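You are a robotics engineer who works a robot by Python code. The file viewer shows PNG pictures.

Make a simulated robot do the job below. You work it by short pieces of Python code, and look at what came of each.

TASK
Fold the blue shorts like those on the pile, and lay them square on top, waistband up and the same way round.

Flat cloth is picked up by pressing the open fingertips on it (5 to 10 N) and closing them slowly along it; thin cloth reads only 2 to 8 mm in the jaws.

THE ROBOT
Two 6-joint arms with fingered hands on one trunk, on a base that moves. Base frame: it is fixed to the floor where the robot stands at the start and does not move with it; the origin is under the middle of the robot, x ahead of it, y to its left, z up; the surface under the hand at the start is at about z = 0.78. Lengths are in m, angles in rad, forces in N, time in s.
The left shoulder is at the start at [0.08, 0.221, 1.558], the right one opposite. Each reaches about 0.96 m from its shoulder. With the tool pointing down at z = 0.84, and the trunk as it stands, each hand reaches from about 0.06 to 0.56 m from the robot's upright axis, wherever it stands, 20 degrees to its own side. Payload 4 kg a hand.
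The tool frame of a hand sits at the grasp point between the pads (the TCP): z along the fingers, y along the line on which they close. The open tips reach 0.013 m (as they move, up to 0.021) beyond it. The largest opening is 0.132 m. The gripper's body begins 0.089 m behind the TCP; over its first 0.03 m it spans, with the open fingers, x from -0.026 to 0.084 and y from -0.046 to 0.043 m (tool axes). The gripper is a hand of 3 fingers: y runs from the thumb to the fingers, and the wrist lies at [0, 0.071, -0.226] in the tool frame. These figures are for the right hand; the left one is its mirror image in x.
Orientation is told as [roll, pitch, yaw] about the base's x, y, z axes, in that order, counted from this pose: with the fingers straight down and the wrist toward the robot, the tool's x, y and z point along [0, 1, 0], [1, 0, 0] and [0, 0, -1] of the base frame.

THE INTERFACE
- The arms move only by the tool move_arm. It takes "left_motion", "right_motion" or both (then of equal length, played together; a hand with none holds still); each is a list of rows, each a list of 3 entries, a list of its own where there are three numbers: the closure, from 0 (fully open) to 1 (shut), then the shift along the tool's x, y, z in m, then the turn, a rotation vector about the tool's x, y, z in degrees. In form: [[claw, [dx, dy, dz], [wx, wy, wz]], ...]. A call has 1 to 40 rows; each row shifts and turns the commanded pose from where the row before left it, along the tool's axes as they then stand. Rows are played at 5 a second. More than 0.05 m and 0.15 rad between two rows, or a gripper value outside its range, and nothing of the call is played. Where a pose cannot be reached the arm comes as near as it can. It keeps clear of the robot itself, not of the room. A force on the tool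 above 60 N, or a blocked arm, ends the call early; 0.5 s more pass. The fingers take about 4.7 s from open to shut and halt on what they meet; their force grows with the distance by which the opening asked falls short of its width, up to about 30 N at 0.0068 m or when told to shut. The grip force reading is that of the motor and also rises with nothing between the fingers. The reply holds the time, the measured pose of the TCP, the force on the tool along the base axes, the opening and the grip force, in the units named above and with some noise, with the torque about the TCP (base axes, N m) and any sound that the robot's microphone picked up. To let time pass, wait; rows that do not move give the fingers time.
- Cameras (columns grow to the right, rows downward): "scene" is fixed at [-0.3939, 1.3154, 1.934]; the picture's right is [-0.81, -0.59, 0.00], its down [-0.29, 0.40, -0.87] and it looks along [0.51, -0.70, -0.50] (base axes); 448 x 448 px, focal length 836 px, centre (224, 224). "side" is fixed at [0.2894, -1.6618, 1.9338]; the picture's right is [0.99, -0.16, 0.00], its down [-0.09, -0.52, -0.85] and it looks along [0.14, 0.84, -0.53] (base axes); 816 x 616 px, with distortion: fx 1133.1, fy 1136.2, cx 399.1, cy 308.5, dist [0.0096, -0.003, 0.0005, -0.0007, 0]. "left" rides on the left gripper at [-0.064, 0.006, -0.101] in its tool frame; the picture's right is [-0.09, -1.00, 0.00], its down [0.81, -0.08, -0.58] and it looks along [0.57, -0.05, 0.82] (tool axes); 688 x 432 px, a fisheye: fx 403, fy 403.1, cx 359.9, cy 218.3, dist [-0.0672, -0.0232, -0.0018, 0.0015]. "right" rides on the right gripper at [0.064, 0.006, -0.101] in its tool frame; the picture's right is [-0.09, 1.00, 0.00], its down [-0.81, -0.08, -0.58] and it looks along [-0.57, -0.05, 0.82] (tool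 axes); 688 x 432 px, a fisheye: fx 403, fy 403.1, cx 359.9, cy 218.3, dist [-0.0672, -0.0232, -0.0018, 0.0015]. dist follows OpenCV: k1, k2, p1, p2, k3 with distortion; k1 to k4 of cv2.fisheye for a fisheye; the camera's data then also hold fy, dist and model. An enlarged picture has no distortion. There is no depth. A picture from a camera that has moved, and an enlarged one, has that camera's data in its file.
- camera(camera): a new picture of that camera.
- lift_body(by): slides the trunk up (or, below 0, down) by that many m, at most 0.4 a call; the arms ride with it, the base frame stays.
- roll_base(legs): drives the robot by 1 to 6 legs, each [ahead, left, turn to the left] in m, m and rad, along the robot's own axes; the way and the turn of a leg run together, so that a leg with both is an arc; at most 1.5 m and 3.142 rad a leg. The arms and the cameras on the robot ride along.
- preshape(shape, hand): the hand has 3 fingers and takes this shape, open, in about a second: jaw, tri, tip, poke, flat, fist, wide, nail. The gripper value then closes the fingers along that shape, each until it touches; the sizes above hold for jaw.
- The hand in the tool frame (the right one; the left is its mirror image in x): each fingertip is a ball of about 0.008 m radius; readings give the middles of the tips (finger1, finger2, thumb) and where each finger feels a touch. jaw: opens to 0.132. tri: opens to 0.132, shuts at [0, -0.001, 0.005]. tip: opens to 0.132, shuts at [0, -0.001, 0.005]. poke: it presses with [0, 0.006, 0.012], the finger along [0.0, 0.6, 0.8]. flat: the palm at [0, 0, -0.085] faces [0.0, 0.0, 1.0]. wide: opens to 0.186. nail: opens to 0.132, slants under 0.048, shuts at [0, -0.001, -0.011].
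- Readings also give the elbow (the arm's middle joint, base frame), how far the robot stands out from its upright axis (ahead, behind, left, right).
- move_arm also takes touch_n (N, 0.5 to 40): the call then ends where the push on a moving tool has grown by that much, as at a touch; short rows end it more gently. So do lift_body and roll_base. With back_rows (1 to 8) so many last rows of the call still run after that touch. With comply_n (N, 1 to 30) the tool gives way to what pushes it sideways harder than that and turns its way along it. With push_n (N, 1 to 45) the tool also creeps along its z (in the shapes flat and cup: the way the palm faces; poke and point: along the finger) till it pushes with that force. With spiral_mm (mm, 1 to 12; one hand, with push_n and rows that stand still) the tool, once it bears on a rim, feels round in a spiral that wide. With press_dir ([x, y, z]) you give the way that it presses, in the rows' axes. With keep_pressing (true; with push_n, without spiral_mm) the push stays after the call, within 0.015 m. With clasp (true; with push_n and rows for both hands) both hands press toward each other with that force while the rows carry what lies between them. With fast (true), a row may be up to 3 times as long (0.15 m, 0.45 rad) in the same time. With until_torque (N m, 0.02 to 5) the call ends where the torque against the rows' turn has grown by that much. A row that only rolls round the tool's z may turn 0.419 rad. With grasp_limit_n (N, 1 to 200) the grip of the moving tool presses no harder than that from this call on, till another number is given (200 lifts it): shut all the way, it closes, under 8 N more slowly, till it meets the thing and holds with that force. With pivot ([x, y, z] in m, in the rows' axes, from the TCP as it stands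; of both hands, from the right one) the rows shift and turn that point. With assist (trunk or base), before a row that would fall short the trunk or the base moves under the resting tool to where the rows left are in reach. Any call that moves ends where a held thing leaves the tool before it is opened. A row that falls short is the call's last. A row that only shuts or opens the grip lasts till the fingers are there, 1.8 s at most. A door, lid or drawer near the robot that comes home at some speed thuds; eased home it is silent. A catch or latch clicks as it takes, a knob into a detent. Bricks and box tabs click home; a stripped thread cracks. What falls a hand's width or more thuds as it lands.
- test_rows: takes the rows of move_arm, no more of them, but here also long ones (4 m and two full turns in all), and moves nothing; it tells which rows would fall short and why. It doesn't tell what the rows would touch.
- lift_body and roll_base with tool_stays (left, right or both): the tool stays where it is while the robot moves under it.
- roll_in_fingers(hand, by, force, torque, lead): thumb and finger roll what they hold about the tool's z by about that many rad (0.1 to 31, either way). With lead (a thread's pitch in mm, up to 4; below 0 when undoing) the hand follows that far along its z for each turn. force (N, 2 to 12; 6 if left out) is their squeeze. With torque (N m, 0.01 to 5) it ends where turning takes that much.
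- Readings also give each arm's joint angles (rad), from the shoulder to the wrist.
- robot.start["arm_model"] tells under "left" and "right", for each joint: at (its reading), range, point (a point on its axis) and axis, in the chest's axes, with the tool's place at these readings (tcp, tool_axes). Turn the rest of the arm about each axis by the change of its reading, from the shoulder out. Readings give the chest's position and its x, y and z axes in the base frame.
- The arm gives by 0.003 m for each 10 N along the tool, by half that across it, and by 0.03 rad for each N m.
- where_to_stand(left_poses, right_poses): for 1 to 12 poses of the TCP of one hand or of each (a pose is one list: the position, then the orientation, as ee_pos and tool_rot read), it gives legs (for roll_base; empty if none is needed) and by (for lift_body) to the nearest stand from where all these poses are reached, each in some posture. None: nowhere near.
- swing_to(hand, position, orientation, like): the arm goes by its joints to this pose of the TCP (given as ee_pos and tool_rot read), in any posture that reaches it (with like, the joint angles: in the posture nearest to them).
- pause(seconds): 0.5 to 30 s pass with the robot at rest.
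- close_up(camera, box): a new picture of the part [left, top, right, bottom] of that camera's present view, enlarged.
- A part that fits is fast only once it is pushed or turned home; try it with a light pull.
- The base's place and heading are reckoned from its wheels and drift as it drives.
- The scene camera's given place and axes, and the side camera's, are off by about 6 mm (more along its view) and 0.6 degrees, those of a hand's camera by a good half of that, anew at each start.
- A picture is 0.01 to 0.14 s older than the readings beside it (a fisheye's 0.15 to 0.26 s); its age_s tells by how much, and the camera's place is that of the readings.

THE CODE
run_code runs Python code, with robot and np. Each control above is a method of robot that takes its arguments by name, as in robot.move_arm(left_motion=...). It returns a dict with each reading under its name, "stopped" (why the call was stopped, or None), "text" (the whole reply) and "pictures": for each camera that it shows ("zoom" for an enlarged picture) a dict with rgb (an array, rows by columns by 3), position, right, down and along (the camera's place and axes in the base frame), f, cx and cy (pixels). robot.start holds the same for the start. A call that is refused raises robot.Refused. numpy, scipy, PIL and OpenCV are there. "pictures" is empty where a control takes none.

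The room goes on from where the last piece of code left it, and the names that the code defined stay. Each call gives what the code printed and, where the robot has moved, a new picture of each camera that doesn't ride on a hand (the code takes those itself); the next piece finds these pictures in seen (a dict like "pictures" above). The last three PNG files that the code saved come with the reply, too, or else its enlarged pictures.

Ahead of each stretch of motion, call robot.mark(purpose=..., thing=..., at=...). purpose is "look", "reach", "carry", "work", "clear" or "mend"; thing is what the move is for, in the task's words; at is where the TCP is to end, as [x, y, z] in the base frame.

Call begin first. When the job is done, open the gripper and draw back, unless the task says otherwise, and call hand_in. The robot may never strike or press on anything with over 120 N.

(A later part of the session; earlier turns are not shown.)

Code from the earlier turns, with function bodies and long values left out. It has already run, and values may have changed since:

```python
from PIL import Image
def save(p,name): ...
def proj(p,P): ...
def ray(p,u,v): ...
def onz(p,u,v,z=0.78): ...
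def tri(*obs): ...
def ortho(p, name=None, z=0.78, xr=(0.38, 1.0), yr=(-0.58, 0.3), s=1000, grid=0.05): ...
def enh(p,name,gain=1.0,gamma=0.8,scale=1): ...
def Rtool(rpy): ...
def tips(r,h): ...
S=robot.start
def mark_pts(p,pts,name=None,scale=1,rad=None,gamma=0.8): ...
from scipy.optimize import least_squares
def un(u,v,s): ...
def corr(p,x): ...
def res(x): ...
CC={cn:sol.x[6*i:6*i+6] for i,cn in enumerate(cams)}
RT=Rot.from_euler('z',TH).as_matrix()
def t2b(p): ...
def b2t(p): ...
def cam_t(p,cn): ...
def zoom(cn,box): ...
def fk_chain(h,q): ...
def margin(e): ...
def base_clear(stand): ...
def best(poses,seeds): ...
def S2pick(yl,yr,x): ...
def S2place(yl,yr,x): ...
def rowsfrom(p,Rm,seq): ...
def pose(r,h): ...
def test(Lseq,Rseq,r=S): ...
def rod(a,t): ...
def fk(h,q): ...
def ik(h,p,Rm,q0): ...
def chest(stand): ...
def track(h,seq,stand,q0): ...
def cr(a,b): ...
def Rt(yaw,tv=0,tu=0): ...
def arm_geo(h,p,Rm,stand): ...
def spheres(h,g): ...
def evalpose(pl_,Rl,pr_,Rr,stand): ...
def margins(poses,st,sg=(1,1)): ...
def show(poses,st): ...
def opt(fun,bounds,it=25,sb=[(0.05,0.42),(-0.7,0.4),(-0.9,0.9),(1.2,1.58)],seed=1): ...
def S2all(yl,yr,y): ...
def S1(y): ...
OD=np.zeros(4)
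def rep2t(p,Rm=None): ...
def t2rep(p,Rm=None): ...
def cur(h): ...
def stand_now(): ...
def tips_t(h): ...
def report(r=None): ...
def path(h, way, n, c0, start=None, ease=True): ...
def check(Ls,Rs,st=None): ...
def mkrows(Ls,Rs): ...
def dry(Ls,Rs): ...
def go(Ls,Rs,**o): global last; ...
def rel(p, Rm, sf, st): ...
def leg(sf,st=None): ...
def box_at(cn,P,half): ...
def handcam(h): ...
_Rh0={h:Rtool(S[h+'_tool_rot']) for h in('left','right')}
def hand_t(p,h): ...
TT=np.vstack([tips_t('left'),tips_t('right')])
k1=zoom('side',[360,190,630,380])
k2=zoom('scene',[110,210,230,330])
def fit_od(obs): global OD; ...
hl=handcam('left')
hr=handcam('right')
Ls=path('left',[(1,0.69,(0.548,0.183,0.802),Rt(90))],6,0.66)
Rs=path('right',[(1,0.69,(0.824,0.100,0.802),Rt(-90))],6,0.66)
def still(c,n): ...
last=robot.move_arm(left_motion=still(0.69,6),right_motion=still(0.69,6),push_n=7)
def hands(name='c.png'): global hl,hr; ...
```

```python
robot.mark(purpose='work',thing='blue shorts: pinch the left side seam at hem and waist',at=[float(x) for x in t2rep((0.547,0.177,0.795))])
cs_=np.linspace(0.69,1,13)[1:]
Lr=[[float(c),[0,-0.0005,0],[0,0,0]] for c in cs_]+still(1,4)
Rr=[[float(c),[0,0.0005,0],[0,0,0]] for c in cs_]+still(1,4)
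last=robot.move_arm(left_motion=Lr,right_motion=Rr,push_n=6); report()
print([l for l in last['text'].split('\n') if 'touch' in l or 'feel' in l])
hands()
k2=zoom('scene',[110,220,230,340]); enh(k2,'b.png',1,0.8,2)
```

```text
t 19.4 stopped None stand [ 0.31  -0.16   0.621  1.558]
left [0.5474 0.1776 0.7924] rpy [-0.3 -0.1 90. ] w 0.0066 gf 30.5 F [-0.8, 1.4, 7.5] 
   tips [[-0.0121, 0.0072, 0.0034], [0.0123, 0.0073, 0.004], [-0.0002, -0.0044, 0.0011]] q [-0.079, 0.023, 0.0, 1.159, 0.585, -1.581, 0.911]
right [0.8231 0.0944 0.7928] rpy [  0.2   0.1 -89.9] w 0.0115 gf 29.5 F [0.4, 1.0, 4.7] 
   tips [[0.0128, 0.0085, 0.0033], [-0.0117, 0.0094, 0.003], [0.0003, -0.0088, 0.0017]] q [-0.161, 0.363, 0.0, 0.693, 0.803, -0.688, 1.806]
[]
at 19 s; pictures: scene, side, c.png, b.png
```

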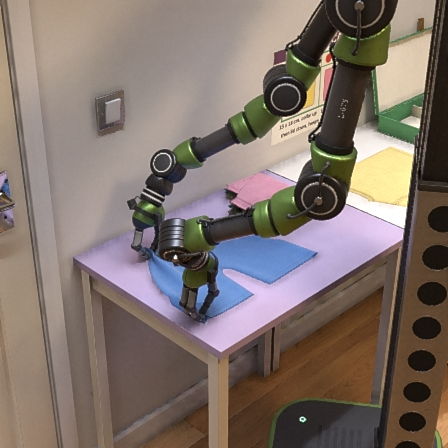

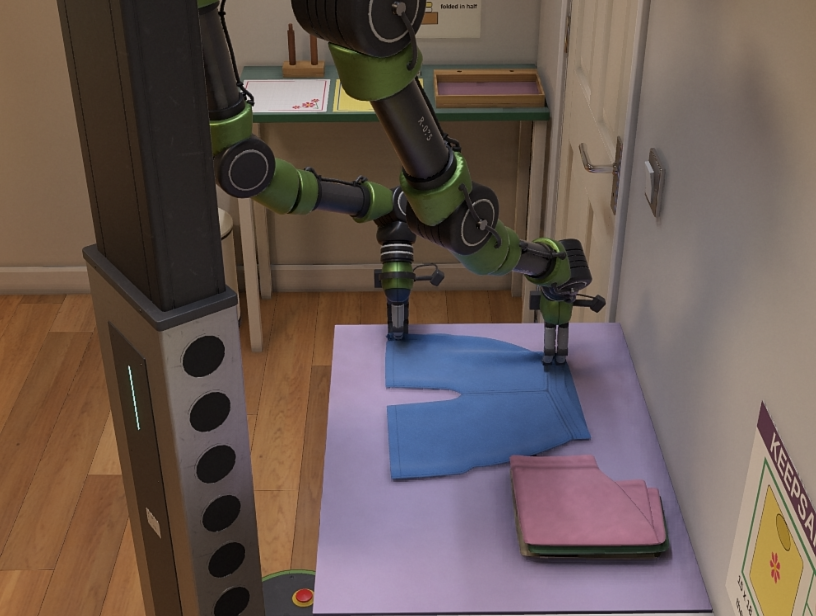

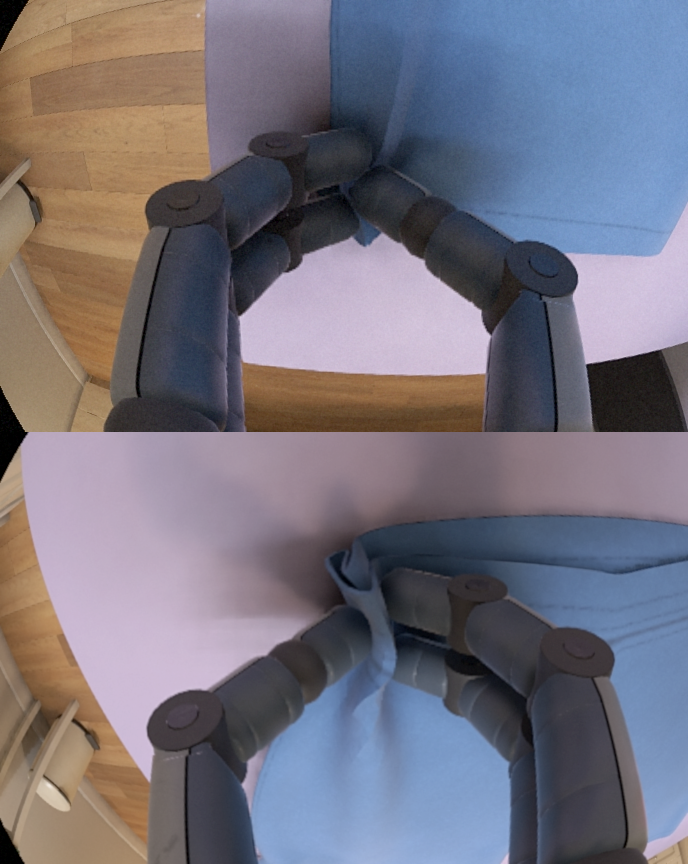

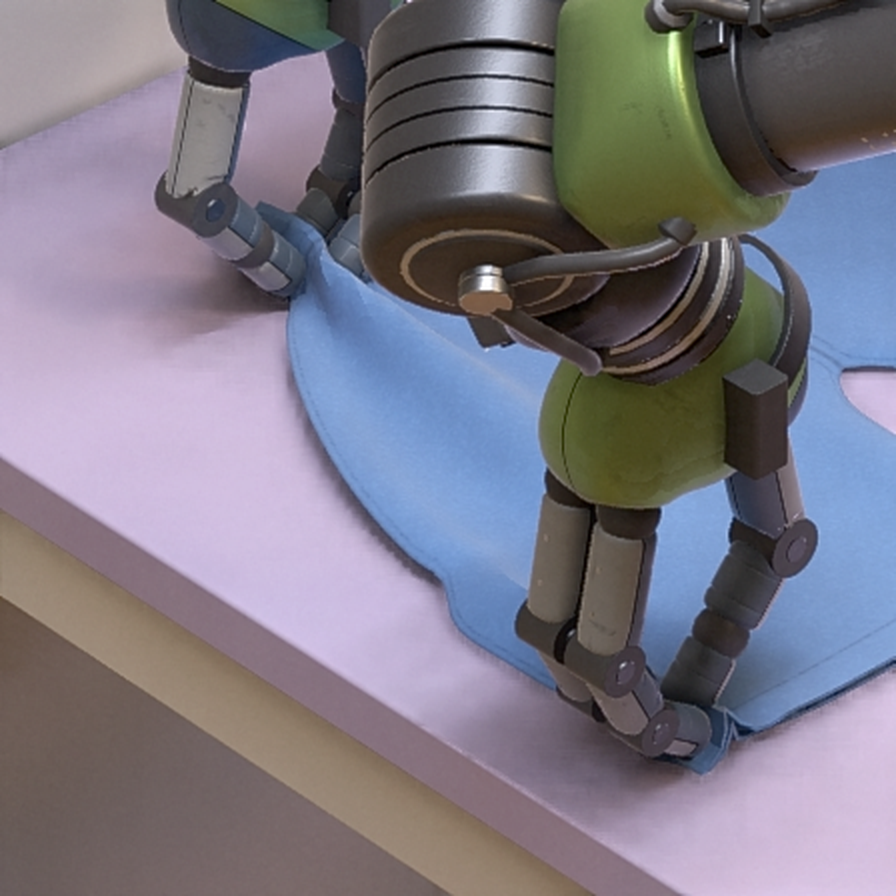

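```python
def hzoom(h,box): return hand_t(robot.close_up(camera=h,box=box)['pictures']['zoom'],h)
enh(hzoom('left',[270,90,450,270]),'a.png',1.2,0.6,1.5)
zsd=zoom('side',[360,300,620,500])
ortho(zsd,'o1.png',z=0.785,xr=(0.47,0.9),yr=(-0.28,0.26),s=1800,grid=0.02)
ortho(zoom('scene',[120,190,340,340]),'o2.png',z=0.785,xr=(0.47,0.9),yr=(-0.28,0.26),s=1800,grid=0.02)
```

```text
at 19 s; pictures: a.png, o1.png, o2.png
```

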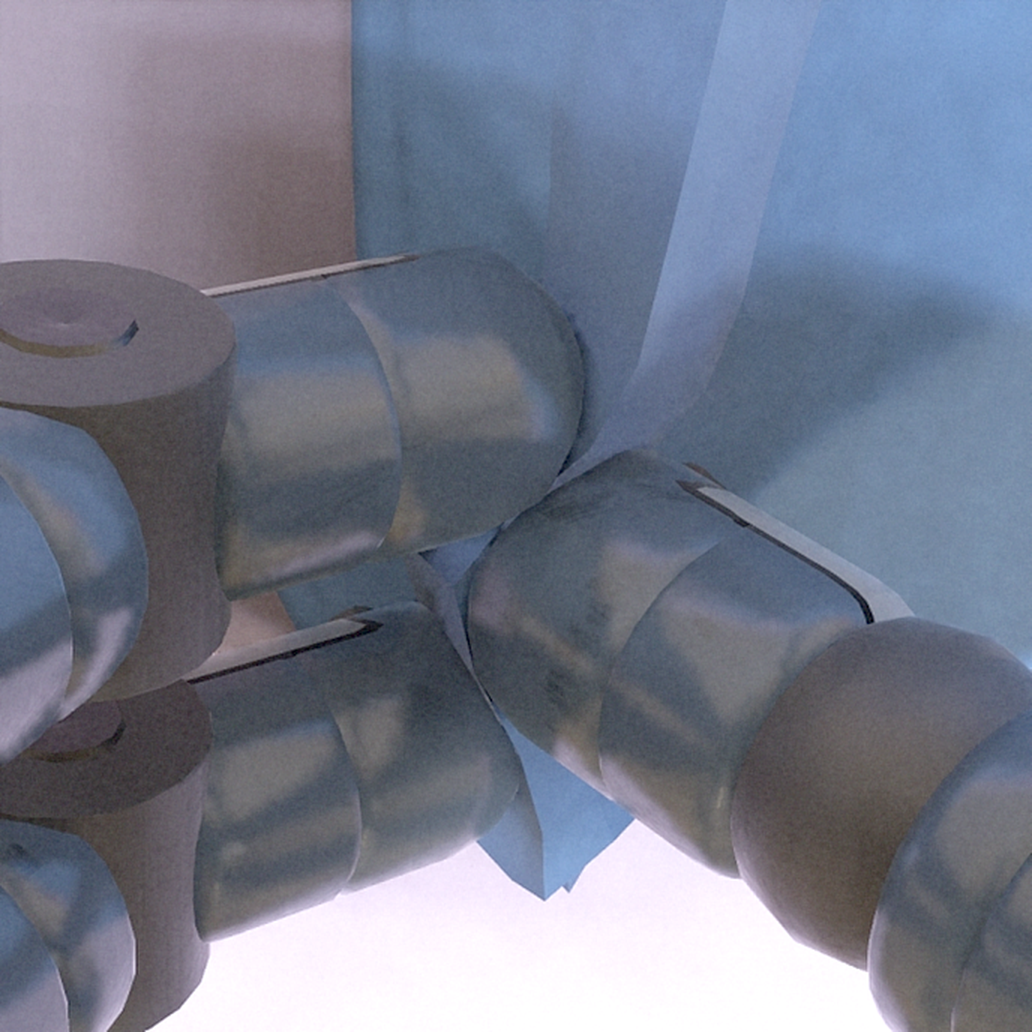

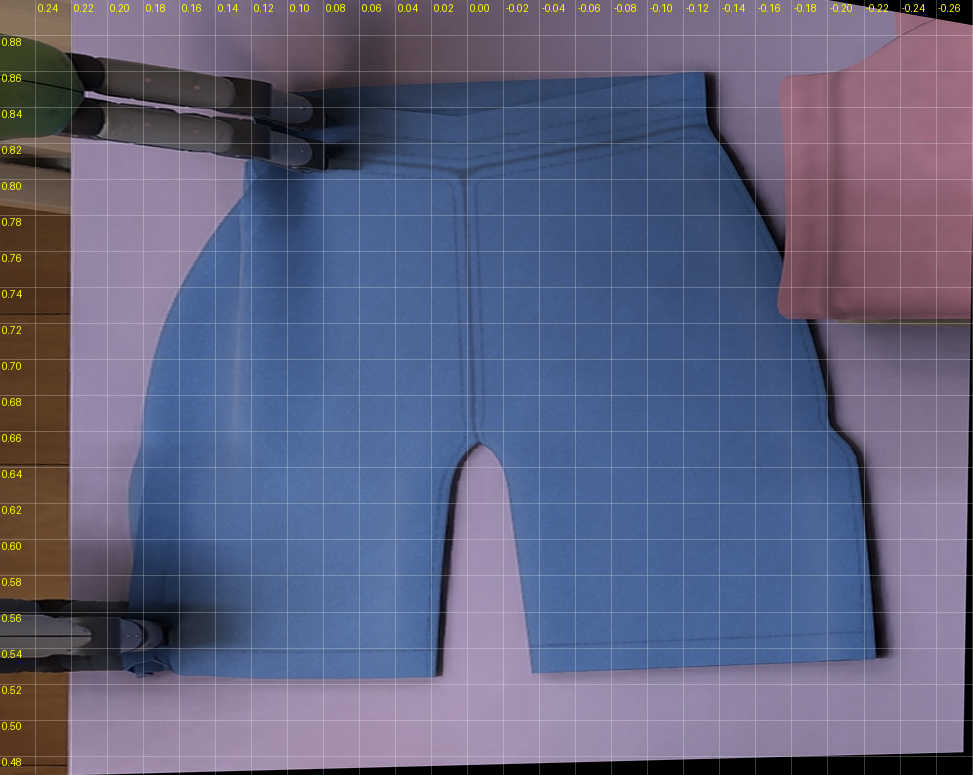

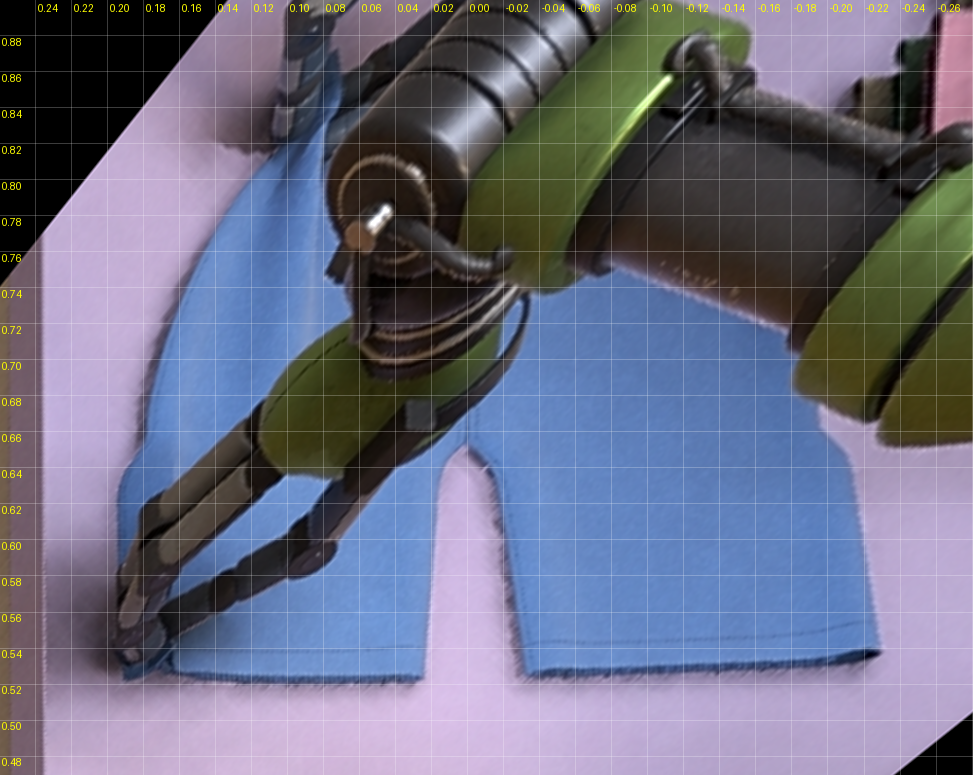

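```python
al=np.radians(2.0); nrm=np.array([-np.sin(al),np.cos(al),0])
G={'left':cur('left')[0].copy(),'right':cur('right')[0].copy()}
RAD={'left':0.181,'right':0.088}; HT={'left':0.165,'right':0.076}
def arc(h,deg,zend=0.012):
    a=np.radians(deg); c=G[h]-nrm*RAD[h]; e=1.15
    w=deg/180
    p=c+nrm*RAD[h]*np.sign(np.cos(a))*abs(np.cos(a))**e+np.array([0,0,HT[h]*np.sin(a)+zend*w])
    return p,(Rt(90+2*w*2,-12*w**1.5,-4*w) if h=='left' else Rt(-90+2*w*2,-24*w**1.5))
def arcseq(h,degs): return [(1,*arc(h,d)) for d in degs]
robot.mark(purpose='work',thing='blue shorts: fold the left half over onto the right',at=[float(x) for x in t2rep(arc('left',180)[0])])
dg=[2,5,9,14,20,26,32,38,43,46]
Ls=arcseq('left',dg); Rs=arcseq('right',dg)
check(arcseq('left',range(0,181,10)),arcseq('right',range(0,181,10)))
go(Ls,Rs); hands()
enh(zoom('scene',[110,190,290,340]),'b.png',1,0.8,2)
```

```text
check: Dl 0.645@0 Dr 0.703@0 j6l 1.763@4 j6r 1.254@18 cl 0.036@16 wall 0.051@18 tab 0.183@18 j7 [2.09 1.93]
t 21.9 stopped None stand [ 0.31  -0.16   0.621  1.558]
left [0.5497 0.115  0.9126] rpy [-0.8 -1.3 91. ] w 0.0059 gf 29.8 F [0.2, 0.3, 0.3] 
   tips [[-0.012, 0.0056, 0.0033], [0.0123, 0.0073, 0.004], [-0.0002, -0.0044, 0.0011]] q [-0.258, -0.164, 0.0, 1.726, 0.648, -1.765, 1.283]
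right [0.8237 0.0631 0.8487] rpy [  0.1   3.  -89.2] w 0.0115 gf 30.6 F [-1.1, 0.7, 0.2] 
   tips [[0.0128, 0.0085, 0.0033], [-0.0117, 0.0094, 0.003], [0.0003, -0.0088, 0.0017]] q [-0.084, 0.162, 0.0, 1.154, 0.719, -0.92, 1.929]
at 22 s; pictures: scene, side, c.png, b.png
```

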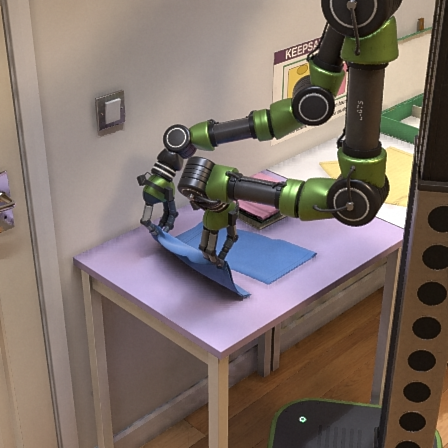

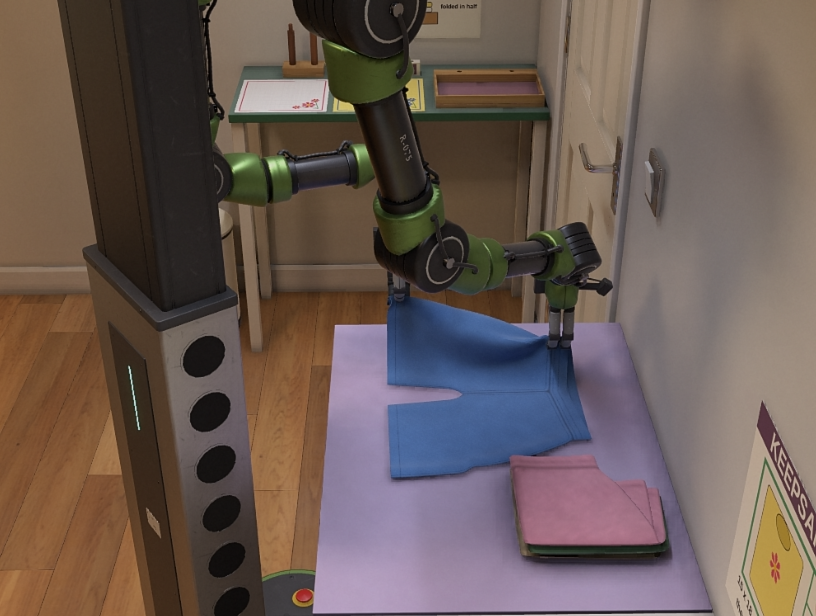

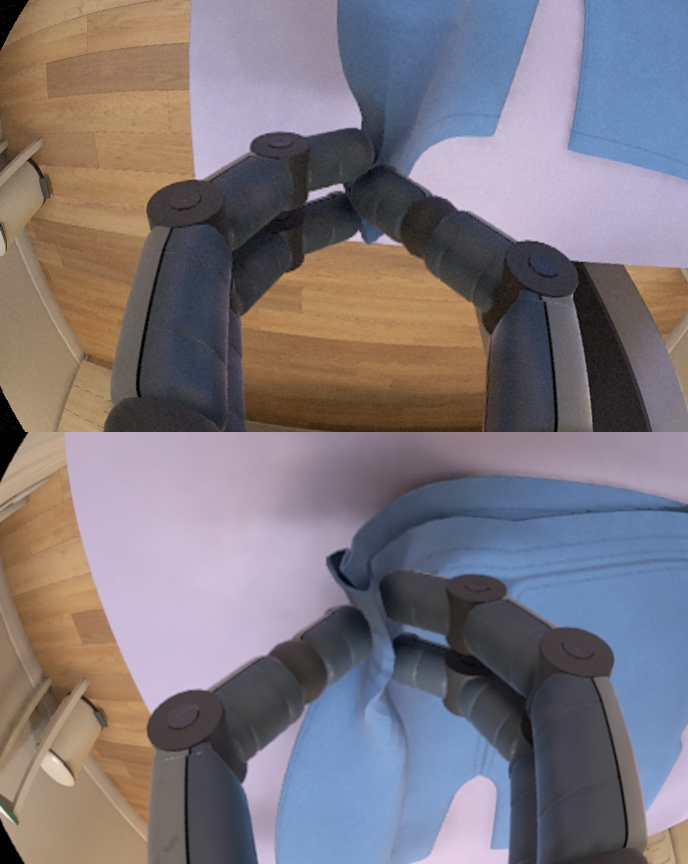

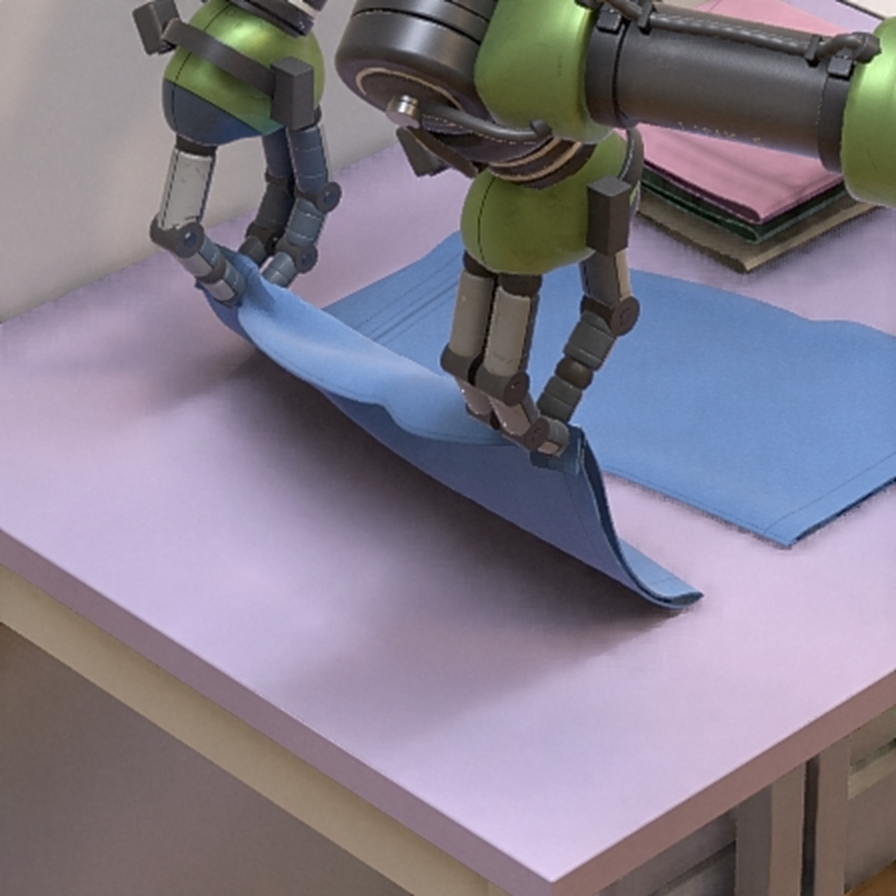

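```python
dg=[49,54,60,67,74,81,88,95,102,109,116,123,130,137,143,149,154,158]
Ls=arcseq('left',dg); Rs=arcseq('right',dg)
go(Ls,Rs); hands()
enh(zoom('scene',[150,180,340,340]),'b.png',1,0.8,2)
enh(zoom('side',[360,320,620,500]),'a.png',1.2,0.8,1.3)
```

```text
t 26.1 stopped None stand [ 0.31  -0.16   0.621  1.558]
left [ 0.5597 -0.1697  0.8639] rpy [-4.2 -9.6 94.1] w 0.0059 gf 30.0 F [1.7, 1.4, -0.7] 
   tips [[-0.012, 0.0056, 0.0033], [0.0123, 0.0073, 0.004], [-0.0002, -0.0044, 0.0011]] q [-1.232, -0.038, 0.0, 1.475, 0.417, -1.073, 2.089]
right [ 0.8294 -0.0747  0.8315] rpy [  1.1  19.6 -86.2] w 0.0112 gf 30.2 F [-2.7, 1.0, 1.6] 
   tips [[0.0127, 0.0079, 0.0012], [-0.0117, 0.0094, 0.003], [-0.0003, -0.0107, 0.0024]] q [0.396, -0.01, 0.0, 1.204, 1.117, -1.237, 1.297]
at 26 s; pictures: scene, side, c.png, b.png, a.png
```

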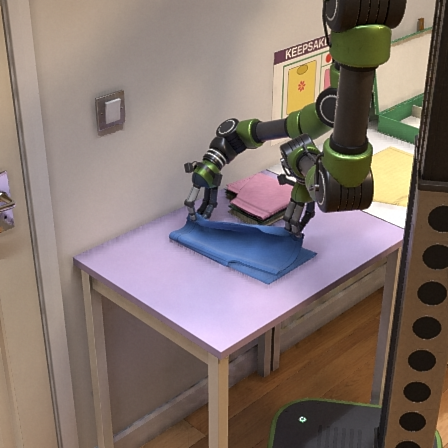

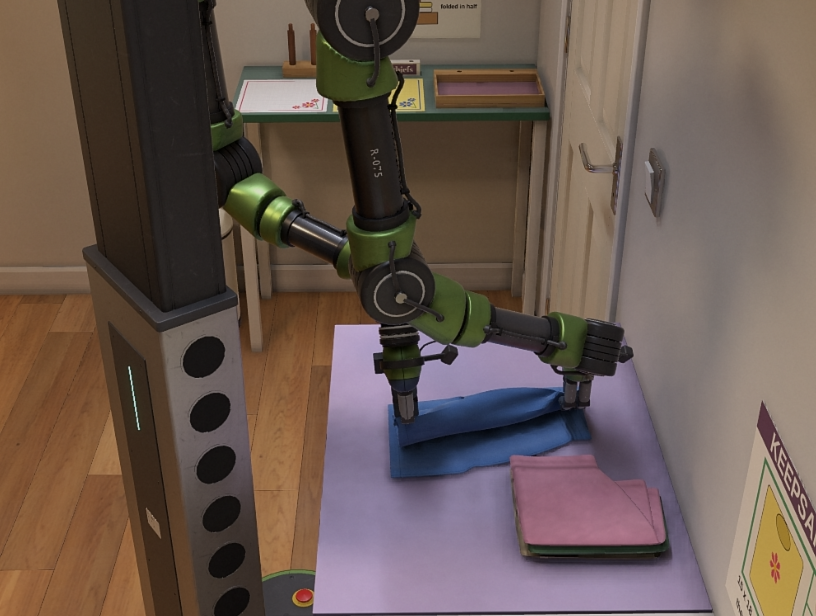

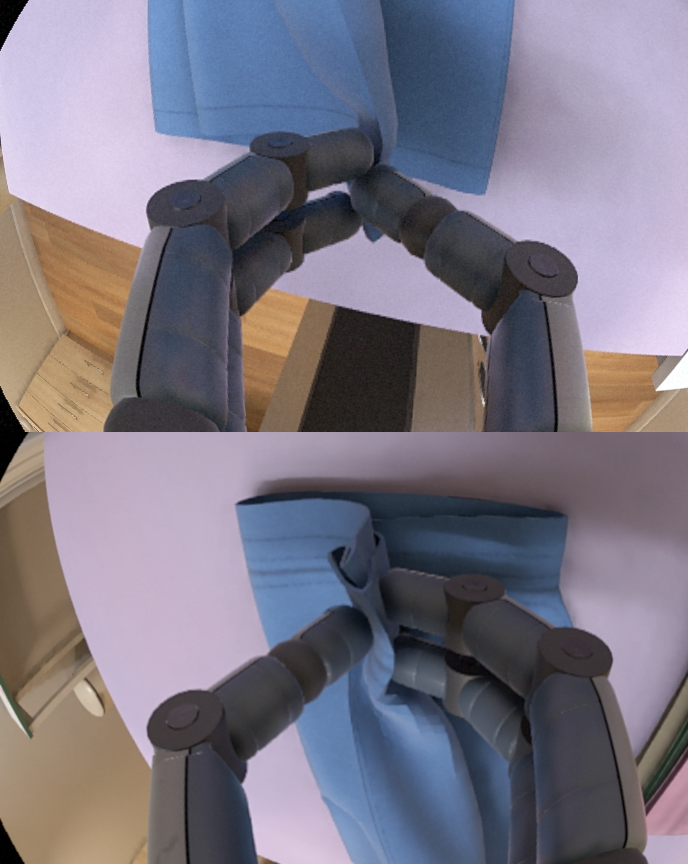

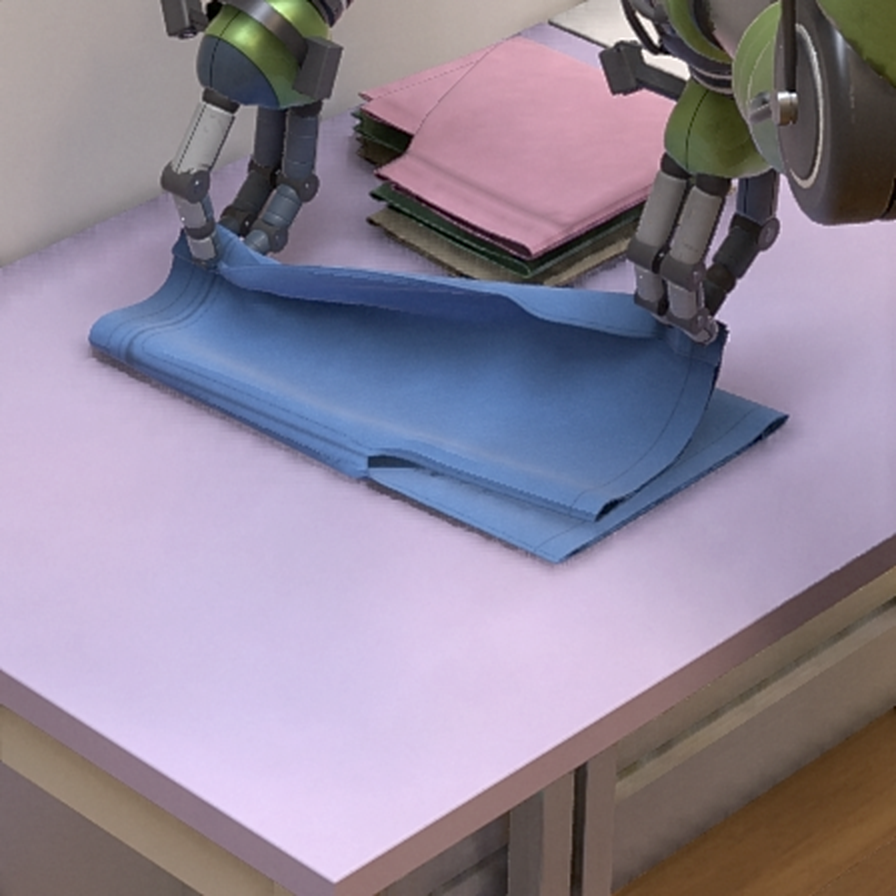

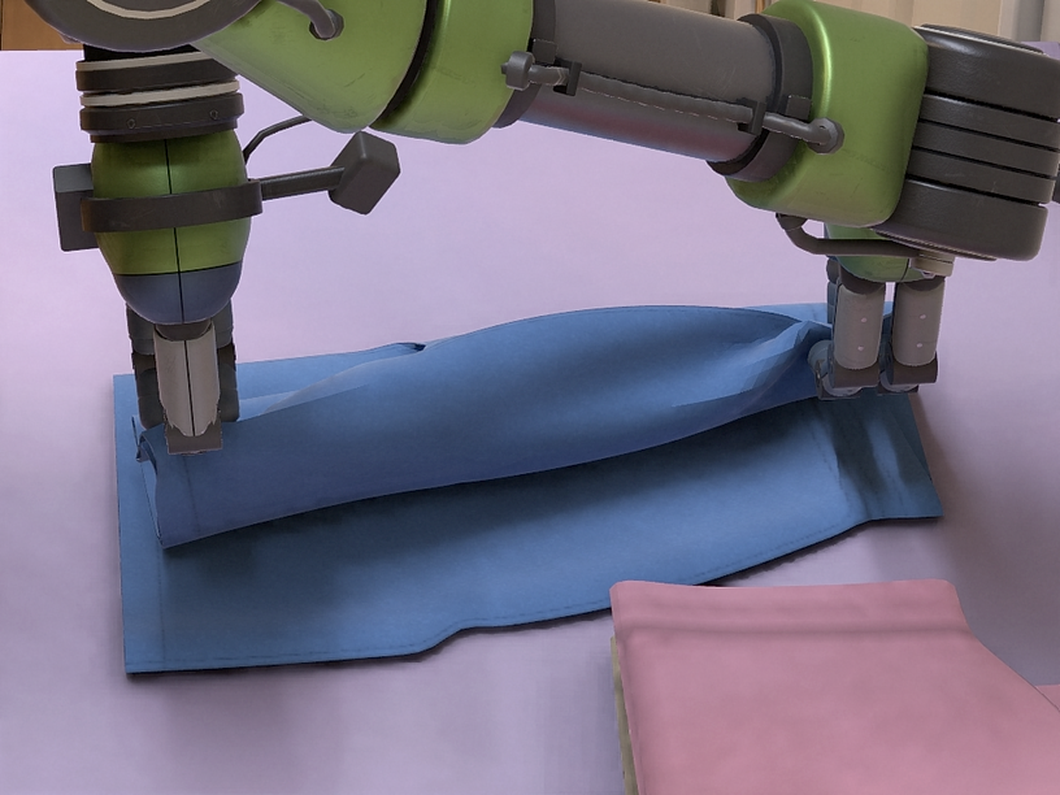

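```python
kb=zoom('scene',[150,180,340,340]); ka=zoom('side',[360,320,620,500])
print('top inner hem',tri((kb,*un(597,515,2)),(hl,200,137)))
print('bottom inner hem',tri((kb,*un(556,560,2)),(hl,157,131),(ka,*un(113,376,1.3))))
print('bottom outer hem',tri((kb,*un(788,417,2)),(hl,485,193),(ka,*un(126,672,1.3))))
print('waist fold',tri((kb,*un(90,338,2)),(hr,237,505-432)))
print('bottom waist corner',tri((ka,*un(942,517,1.3)),(hr,567,516-432)))
print('crotch',onz(kb,*un(367,468,2),0.785))
ortho(hl,'o1.png',z=0.786,xr=(0.47,0.75),yr=(-0.28,0.06),s=2400,grid=0.02)
ortho(hr,'o2.png',z=0.788,xr=(0.62,0.9),yr=(-0.28,0.06),s=2400,grid=0.02)
```

```text
top inner hem (array([ 0.53599382, -0.07148774,  0.79121907]), [0.0013, 0.0013])
bottom inner hem (array([ 0.52988528, -0.03337966,  0.78360099]), [0.0012, 0.0021, 0.002])
bottom outer hem (array([ 0.53440268, -0.22433564,  0.78565015]), [0.0004, 0.0004, 0.0005])
waist fold (array([ 0.8579147 , -0.00178214,  0.79033167]), [0.002, 0.002])
bottom waist corner (array([ 0.86042864, -0.13315174,  0.78431571]), [0.0004, 0.0004])
crotch [ 0.66056216 -0.02336209  0.785     ]
at 26 s; pictures: o1.png, o2.png
```

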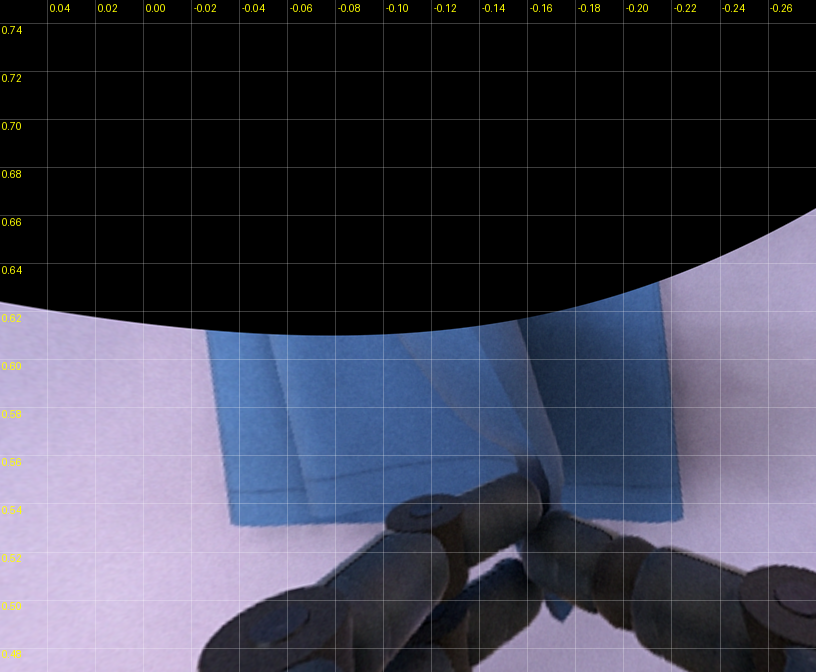

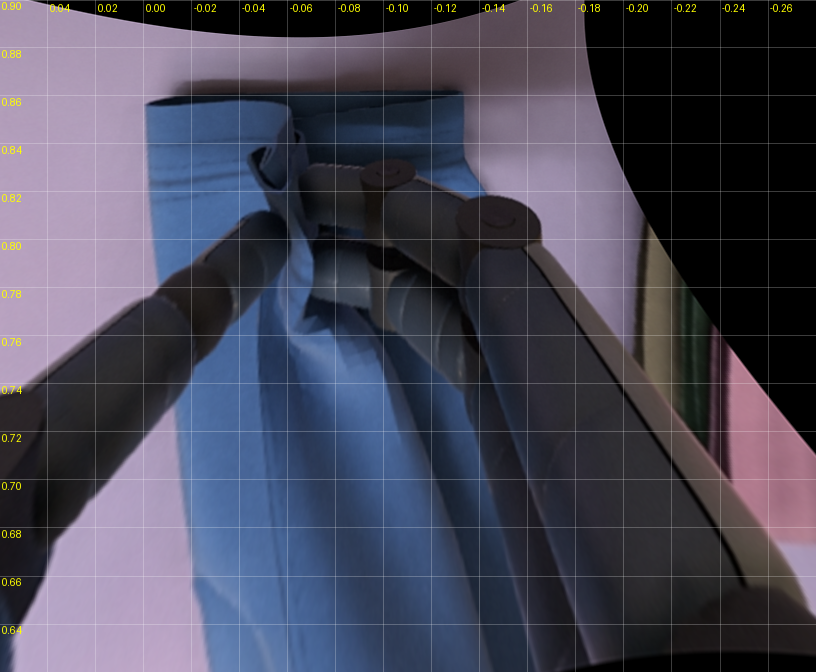

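```python
robot.mark(purpose='mend',thing='blue shorts: bring the upper leg back in line with the lower one',at=[float(x) for x in t2rep((0.553,-0.022,0.956))])
Ls=path('left',[(0.6,1,(0.556,-0.080,0.950),Rt(93,-7,-2)),(0.85,1,(0.554,-0.035,0.962),Rt(92,-5,-2)),(1,1,(0.553,-0.022,0.957),Rt(92,-5,-2))],14,1)
Rs=path('right',[(0.6,1,(0.827,-0.030,0.868),Rt(-87,-14)),(0.85,1,(0.826,-0.008,0.874),Rt(-88,-11)),(1,1,(0.826,-0.002,0.872),Rt(-88,-10))],14,1)
check(Ls,Rs); print(np.round([np.linalg.norm(a[1]-b_[1]) for a,b_ in zip(Ls,Rs)],3),np.linalg.norm(G['left']-G['right']))
go(Ls,Rs); hands()
kb=zoom('scene',[150,180,340,340]); ka=zoom('side',[360,280,620,480]); enh(kb,'b.png',1,0.8,2); enh(ka,'a.png',1.2,0.8,1.3)
```

```text
check: Dl 0.575@0 Dr 0.633@0 j6l 1.550@12 j6r 1.228@0 cl 0.039@0 wall 0.050@0 tab 0.219@0 j7 [2.08 1.73]
[0.288 0.287 0.287 0.287 0.287 0.288 0.288 0.288 0.287 0.287 0.287 0.287
 0.287 0.287] 0.28796294900559677
t 29.4 stopped None stand [ 0.31  -0.16   0.621  1.558]
left [ 0.5524 -0.0218  0.9571] rpy [-2.2 -4.9 92.4] w 0.0059 gf 30.0 F [0.3, 0.4, -0.2] 
   tips [[-0.012, 0.0056, 0.0033], [0.0123, 0.0073, 0.004], [-0.0002, -0.0044, 0.0011]] q [-0.752, -0.229, 0.0, 1.923, 0.595, -1.543, 1.758]
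right [ 0.8257 -0.0017  0.8725] rpy [  0.2  10.1 -88. ] w 0.0112 gf 30.3 F [-1.1, 0.3, 1.5] 
   tips [[0.0118, 0.0087, 0.003], [-0.0117, 0.0094, 0.003], [-0.0003, -0.0107, 0.0024]] q [0.112, 0.01, 0.0, 1.377, 0.878, -1.086, 1.733]
at 30 s; pictures: scene, side, c.png, b.png, a.png
```

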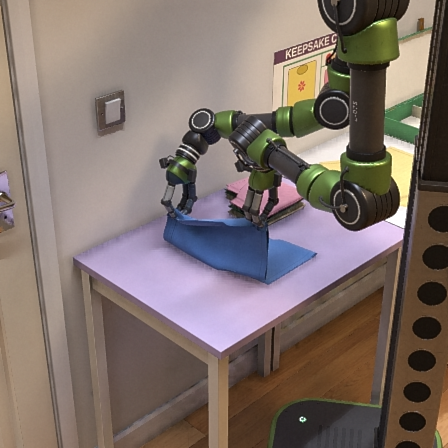

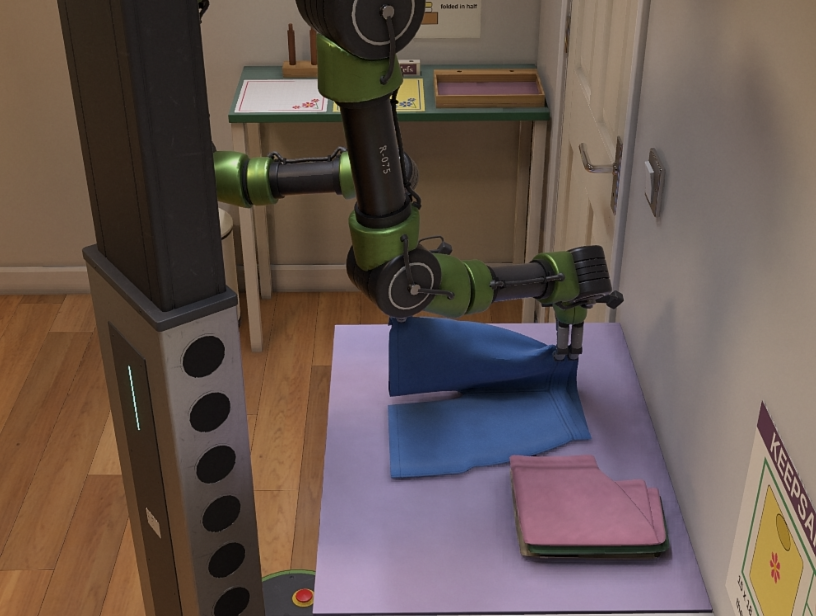

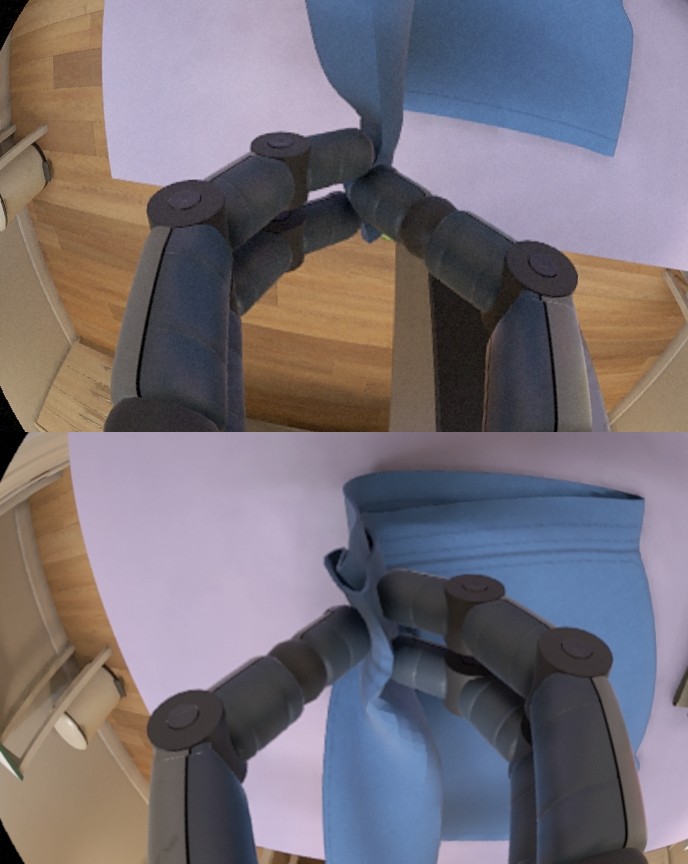

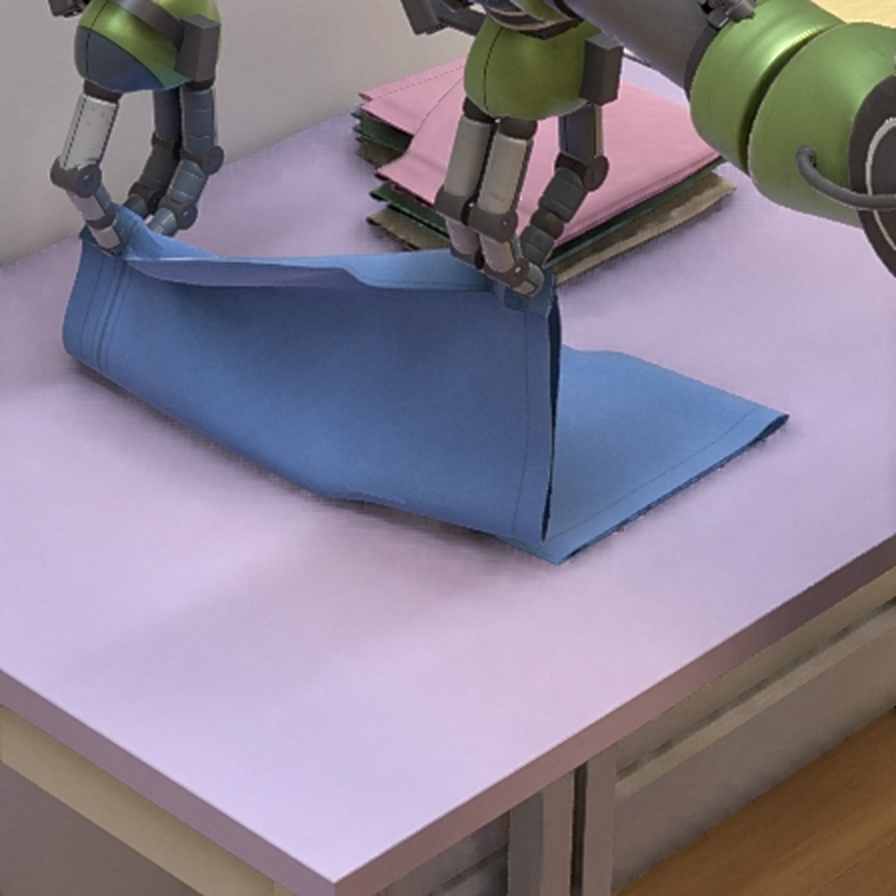

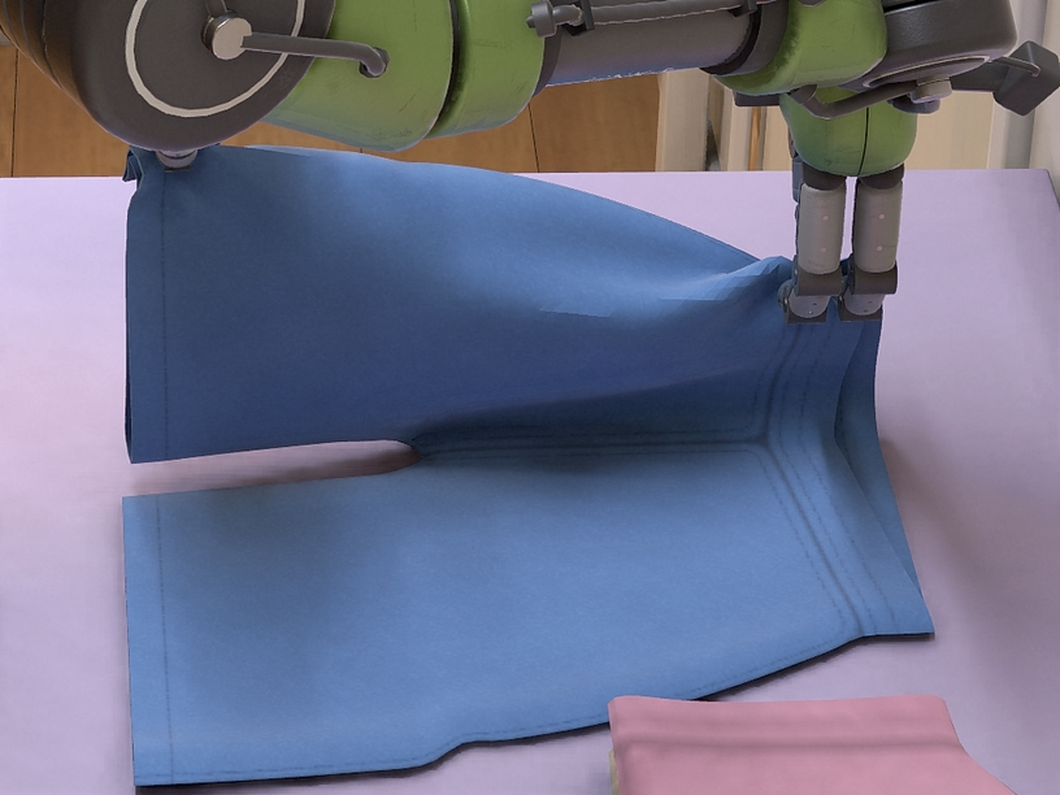

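```python
print('hanging inner hem',tri((kb,*un(545,541,2)),(ka,*un(132,462,1.3))))
print('bottom inner hem',tri((kb,*un(556,560,2)),(ka,*un(122,497,1.3))))
print('bottom outer hem',tri((kb,*un(788,417,2)),(ka,*un(134,785,1.3))))
print('crotch',onz(ka,*un(421,457,1.3),0.783))
```

```text
hanging inner hem (array([ 0.53288979, -0.02606467,  0.79775579]), [0.0001, 0.0001])
bottom inner hem (array([ 0.52915583, -0.03201716,  0.78429791]), [0.001, 0.001])
bottom outer hem (array([ 0.53395667, -0.22379839,  0.78572272]), [0.0004, 0.0004])
crotch [ 0.65775379 -0.00454468  0.783     ]
at 30 s; pictures: none, as the robot has not moved
```

```python
robot.mark(purpose='work',thing='blue shorts: lay the left half down on the right half',at=[float(x) for x in t2rep((0.558,-0.180,0.807))])
Ls=path('left',[(0.12,1,(0.552,-0.027,0.945),Rt(92,-5,-2)),(0.22,1,(0.552,-0.039,0.935),Rt(92,-6,-2)),(0.36,1,(0.553,-0.065,0.920),Rt(93,-7,-2)),(0.56,1,(0.555,-0.10,0.888),Rt(93,-9,-3)),(0.78,1,(0.557,-0.14,0.849),Rt(94,-12,-3)),(1,1,(0.558,-0.180,0.807),Rt(94,-15,-4))],22,1)
Rs=path('right',[(0.12,1,(0.826,-0.005,0.865),Rt(-88,-11)),(0.22,1,(0.826,-0.012,0.860),Rt(-88,-12)),(0.36,1,(0.827,-0.025,0.852),Rt(-87,-14)),(0.56,1,(0.827,-0.042,0.839),Rt(-87,-18)),(0.78,1,(0.828,-0.060,0.824),Rt(-86,-22)),(1,1,(0.828,-0.078,0.809),Rt(-86,-26))],22,1)
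check(Ls,Rs); print(np.round([np.linalg.norm(a[1]-b_[1]) for a,b_ in zip(Ls,Rs)],3))
go(Ls,Rs); hands()
kb=zoom('scene',[150,180,340,340]); ka=zoom('side',[360,320,620,500]); enh(kb,'b.png',1,0.8,2); enh(ka,'a.png',1.2,0.8,1.3)
```

```text
check: Dl 0.638@21 Dr 0.667@21 j6l 1.541@0 j6r 1.272@21 cl 0.044@21 wall 0.052@19 tab 0.182@21 j7 [2.14 1.73]
[0.287 0.287 0.287 0.286 0.286 0.285 0.285 0.285 0.285 0.284 0.283 0.282
 0.282 0.283 0.283 0.284 0.284 0.285 0.286 0.287 0.288 0.289]
t 35.0 stopped None stand [ 0.31  -0.16   0.621  1.558]
left [ 0.5585 -0.1802  0.8074] rpy [ -5.4 -14.5  95. ] w 0.0059 gf 30.1 F [2.0, 1.7, -1.0] 
   tips [[-0.012, 0.0056, 0.0033], [0.0123, 0.0073, 0.004], [-0.0002, -0.0044, 0.0011]] q [-1.309, 0.059, 0.0, 1.196, 0.332, -0.908, 2.143]
right [ 0.8286 -0.0786  0.8082] rpy [  2.1  26.  -85.3] w 0.0112 gf 29.6 F [-3.0, 1.0, 2.3] 
   tips [[0.0118, 0.0081, 0.0018], [-0.0117, 0.0094, 0.003], [-0.0003, -0.0107, 0.0024]] q [0.466, 0.047, 0.0, 1.0, 1.248, -1.281, 1.079]
at 35 s; pictures: scene, side, c.png, b.png, a.png
```

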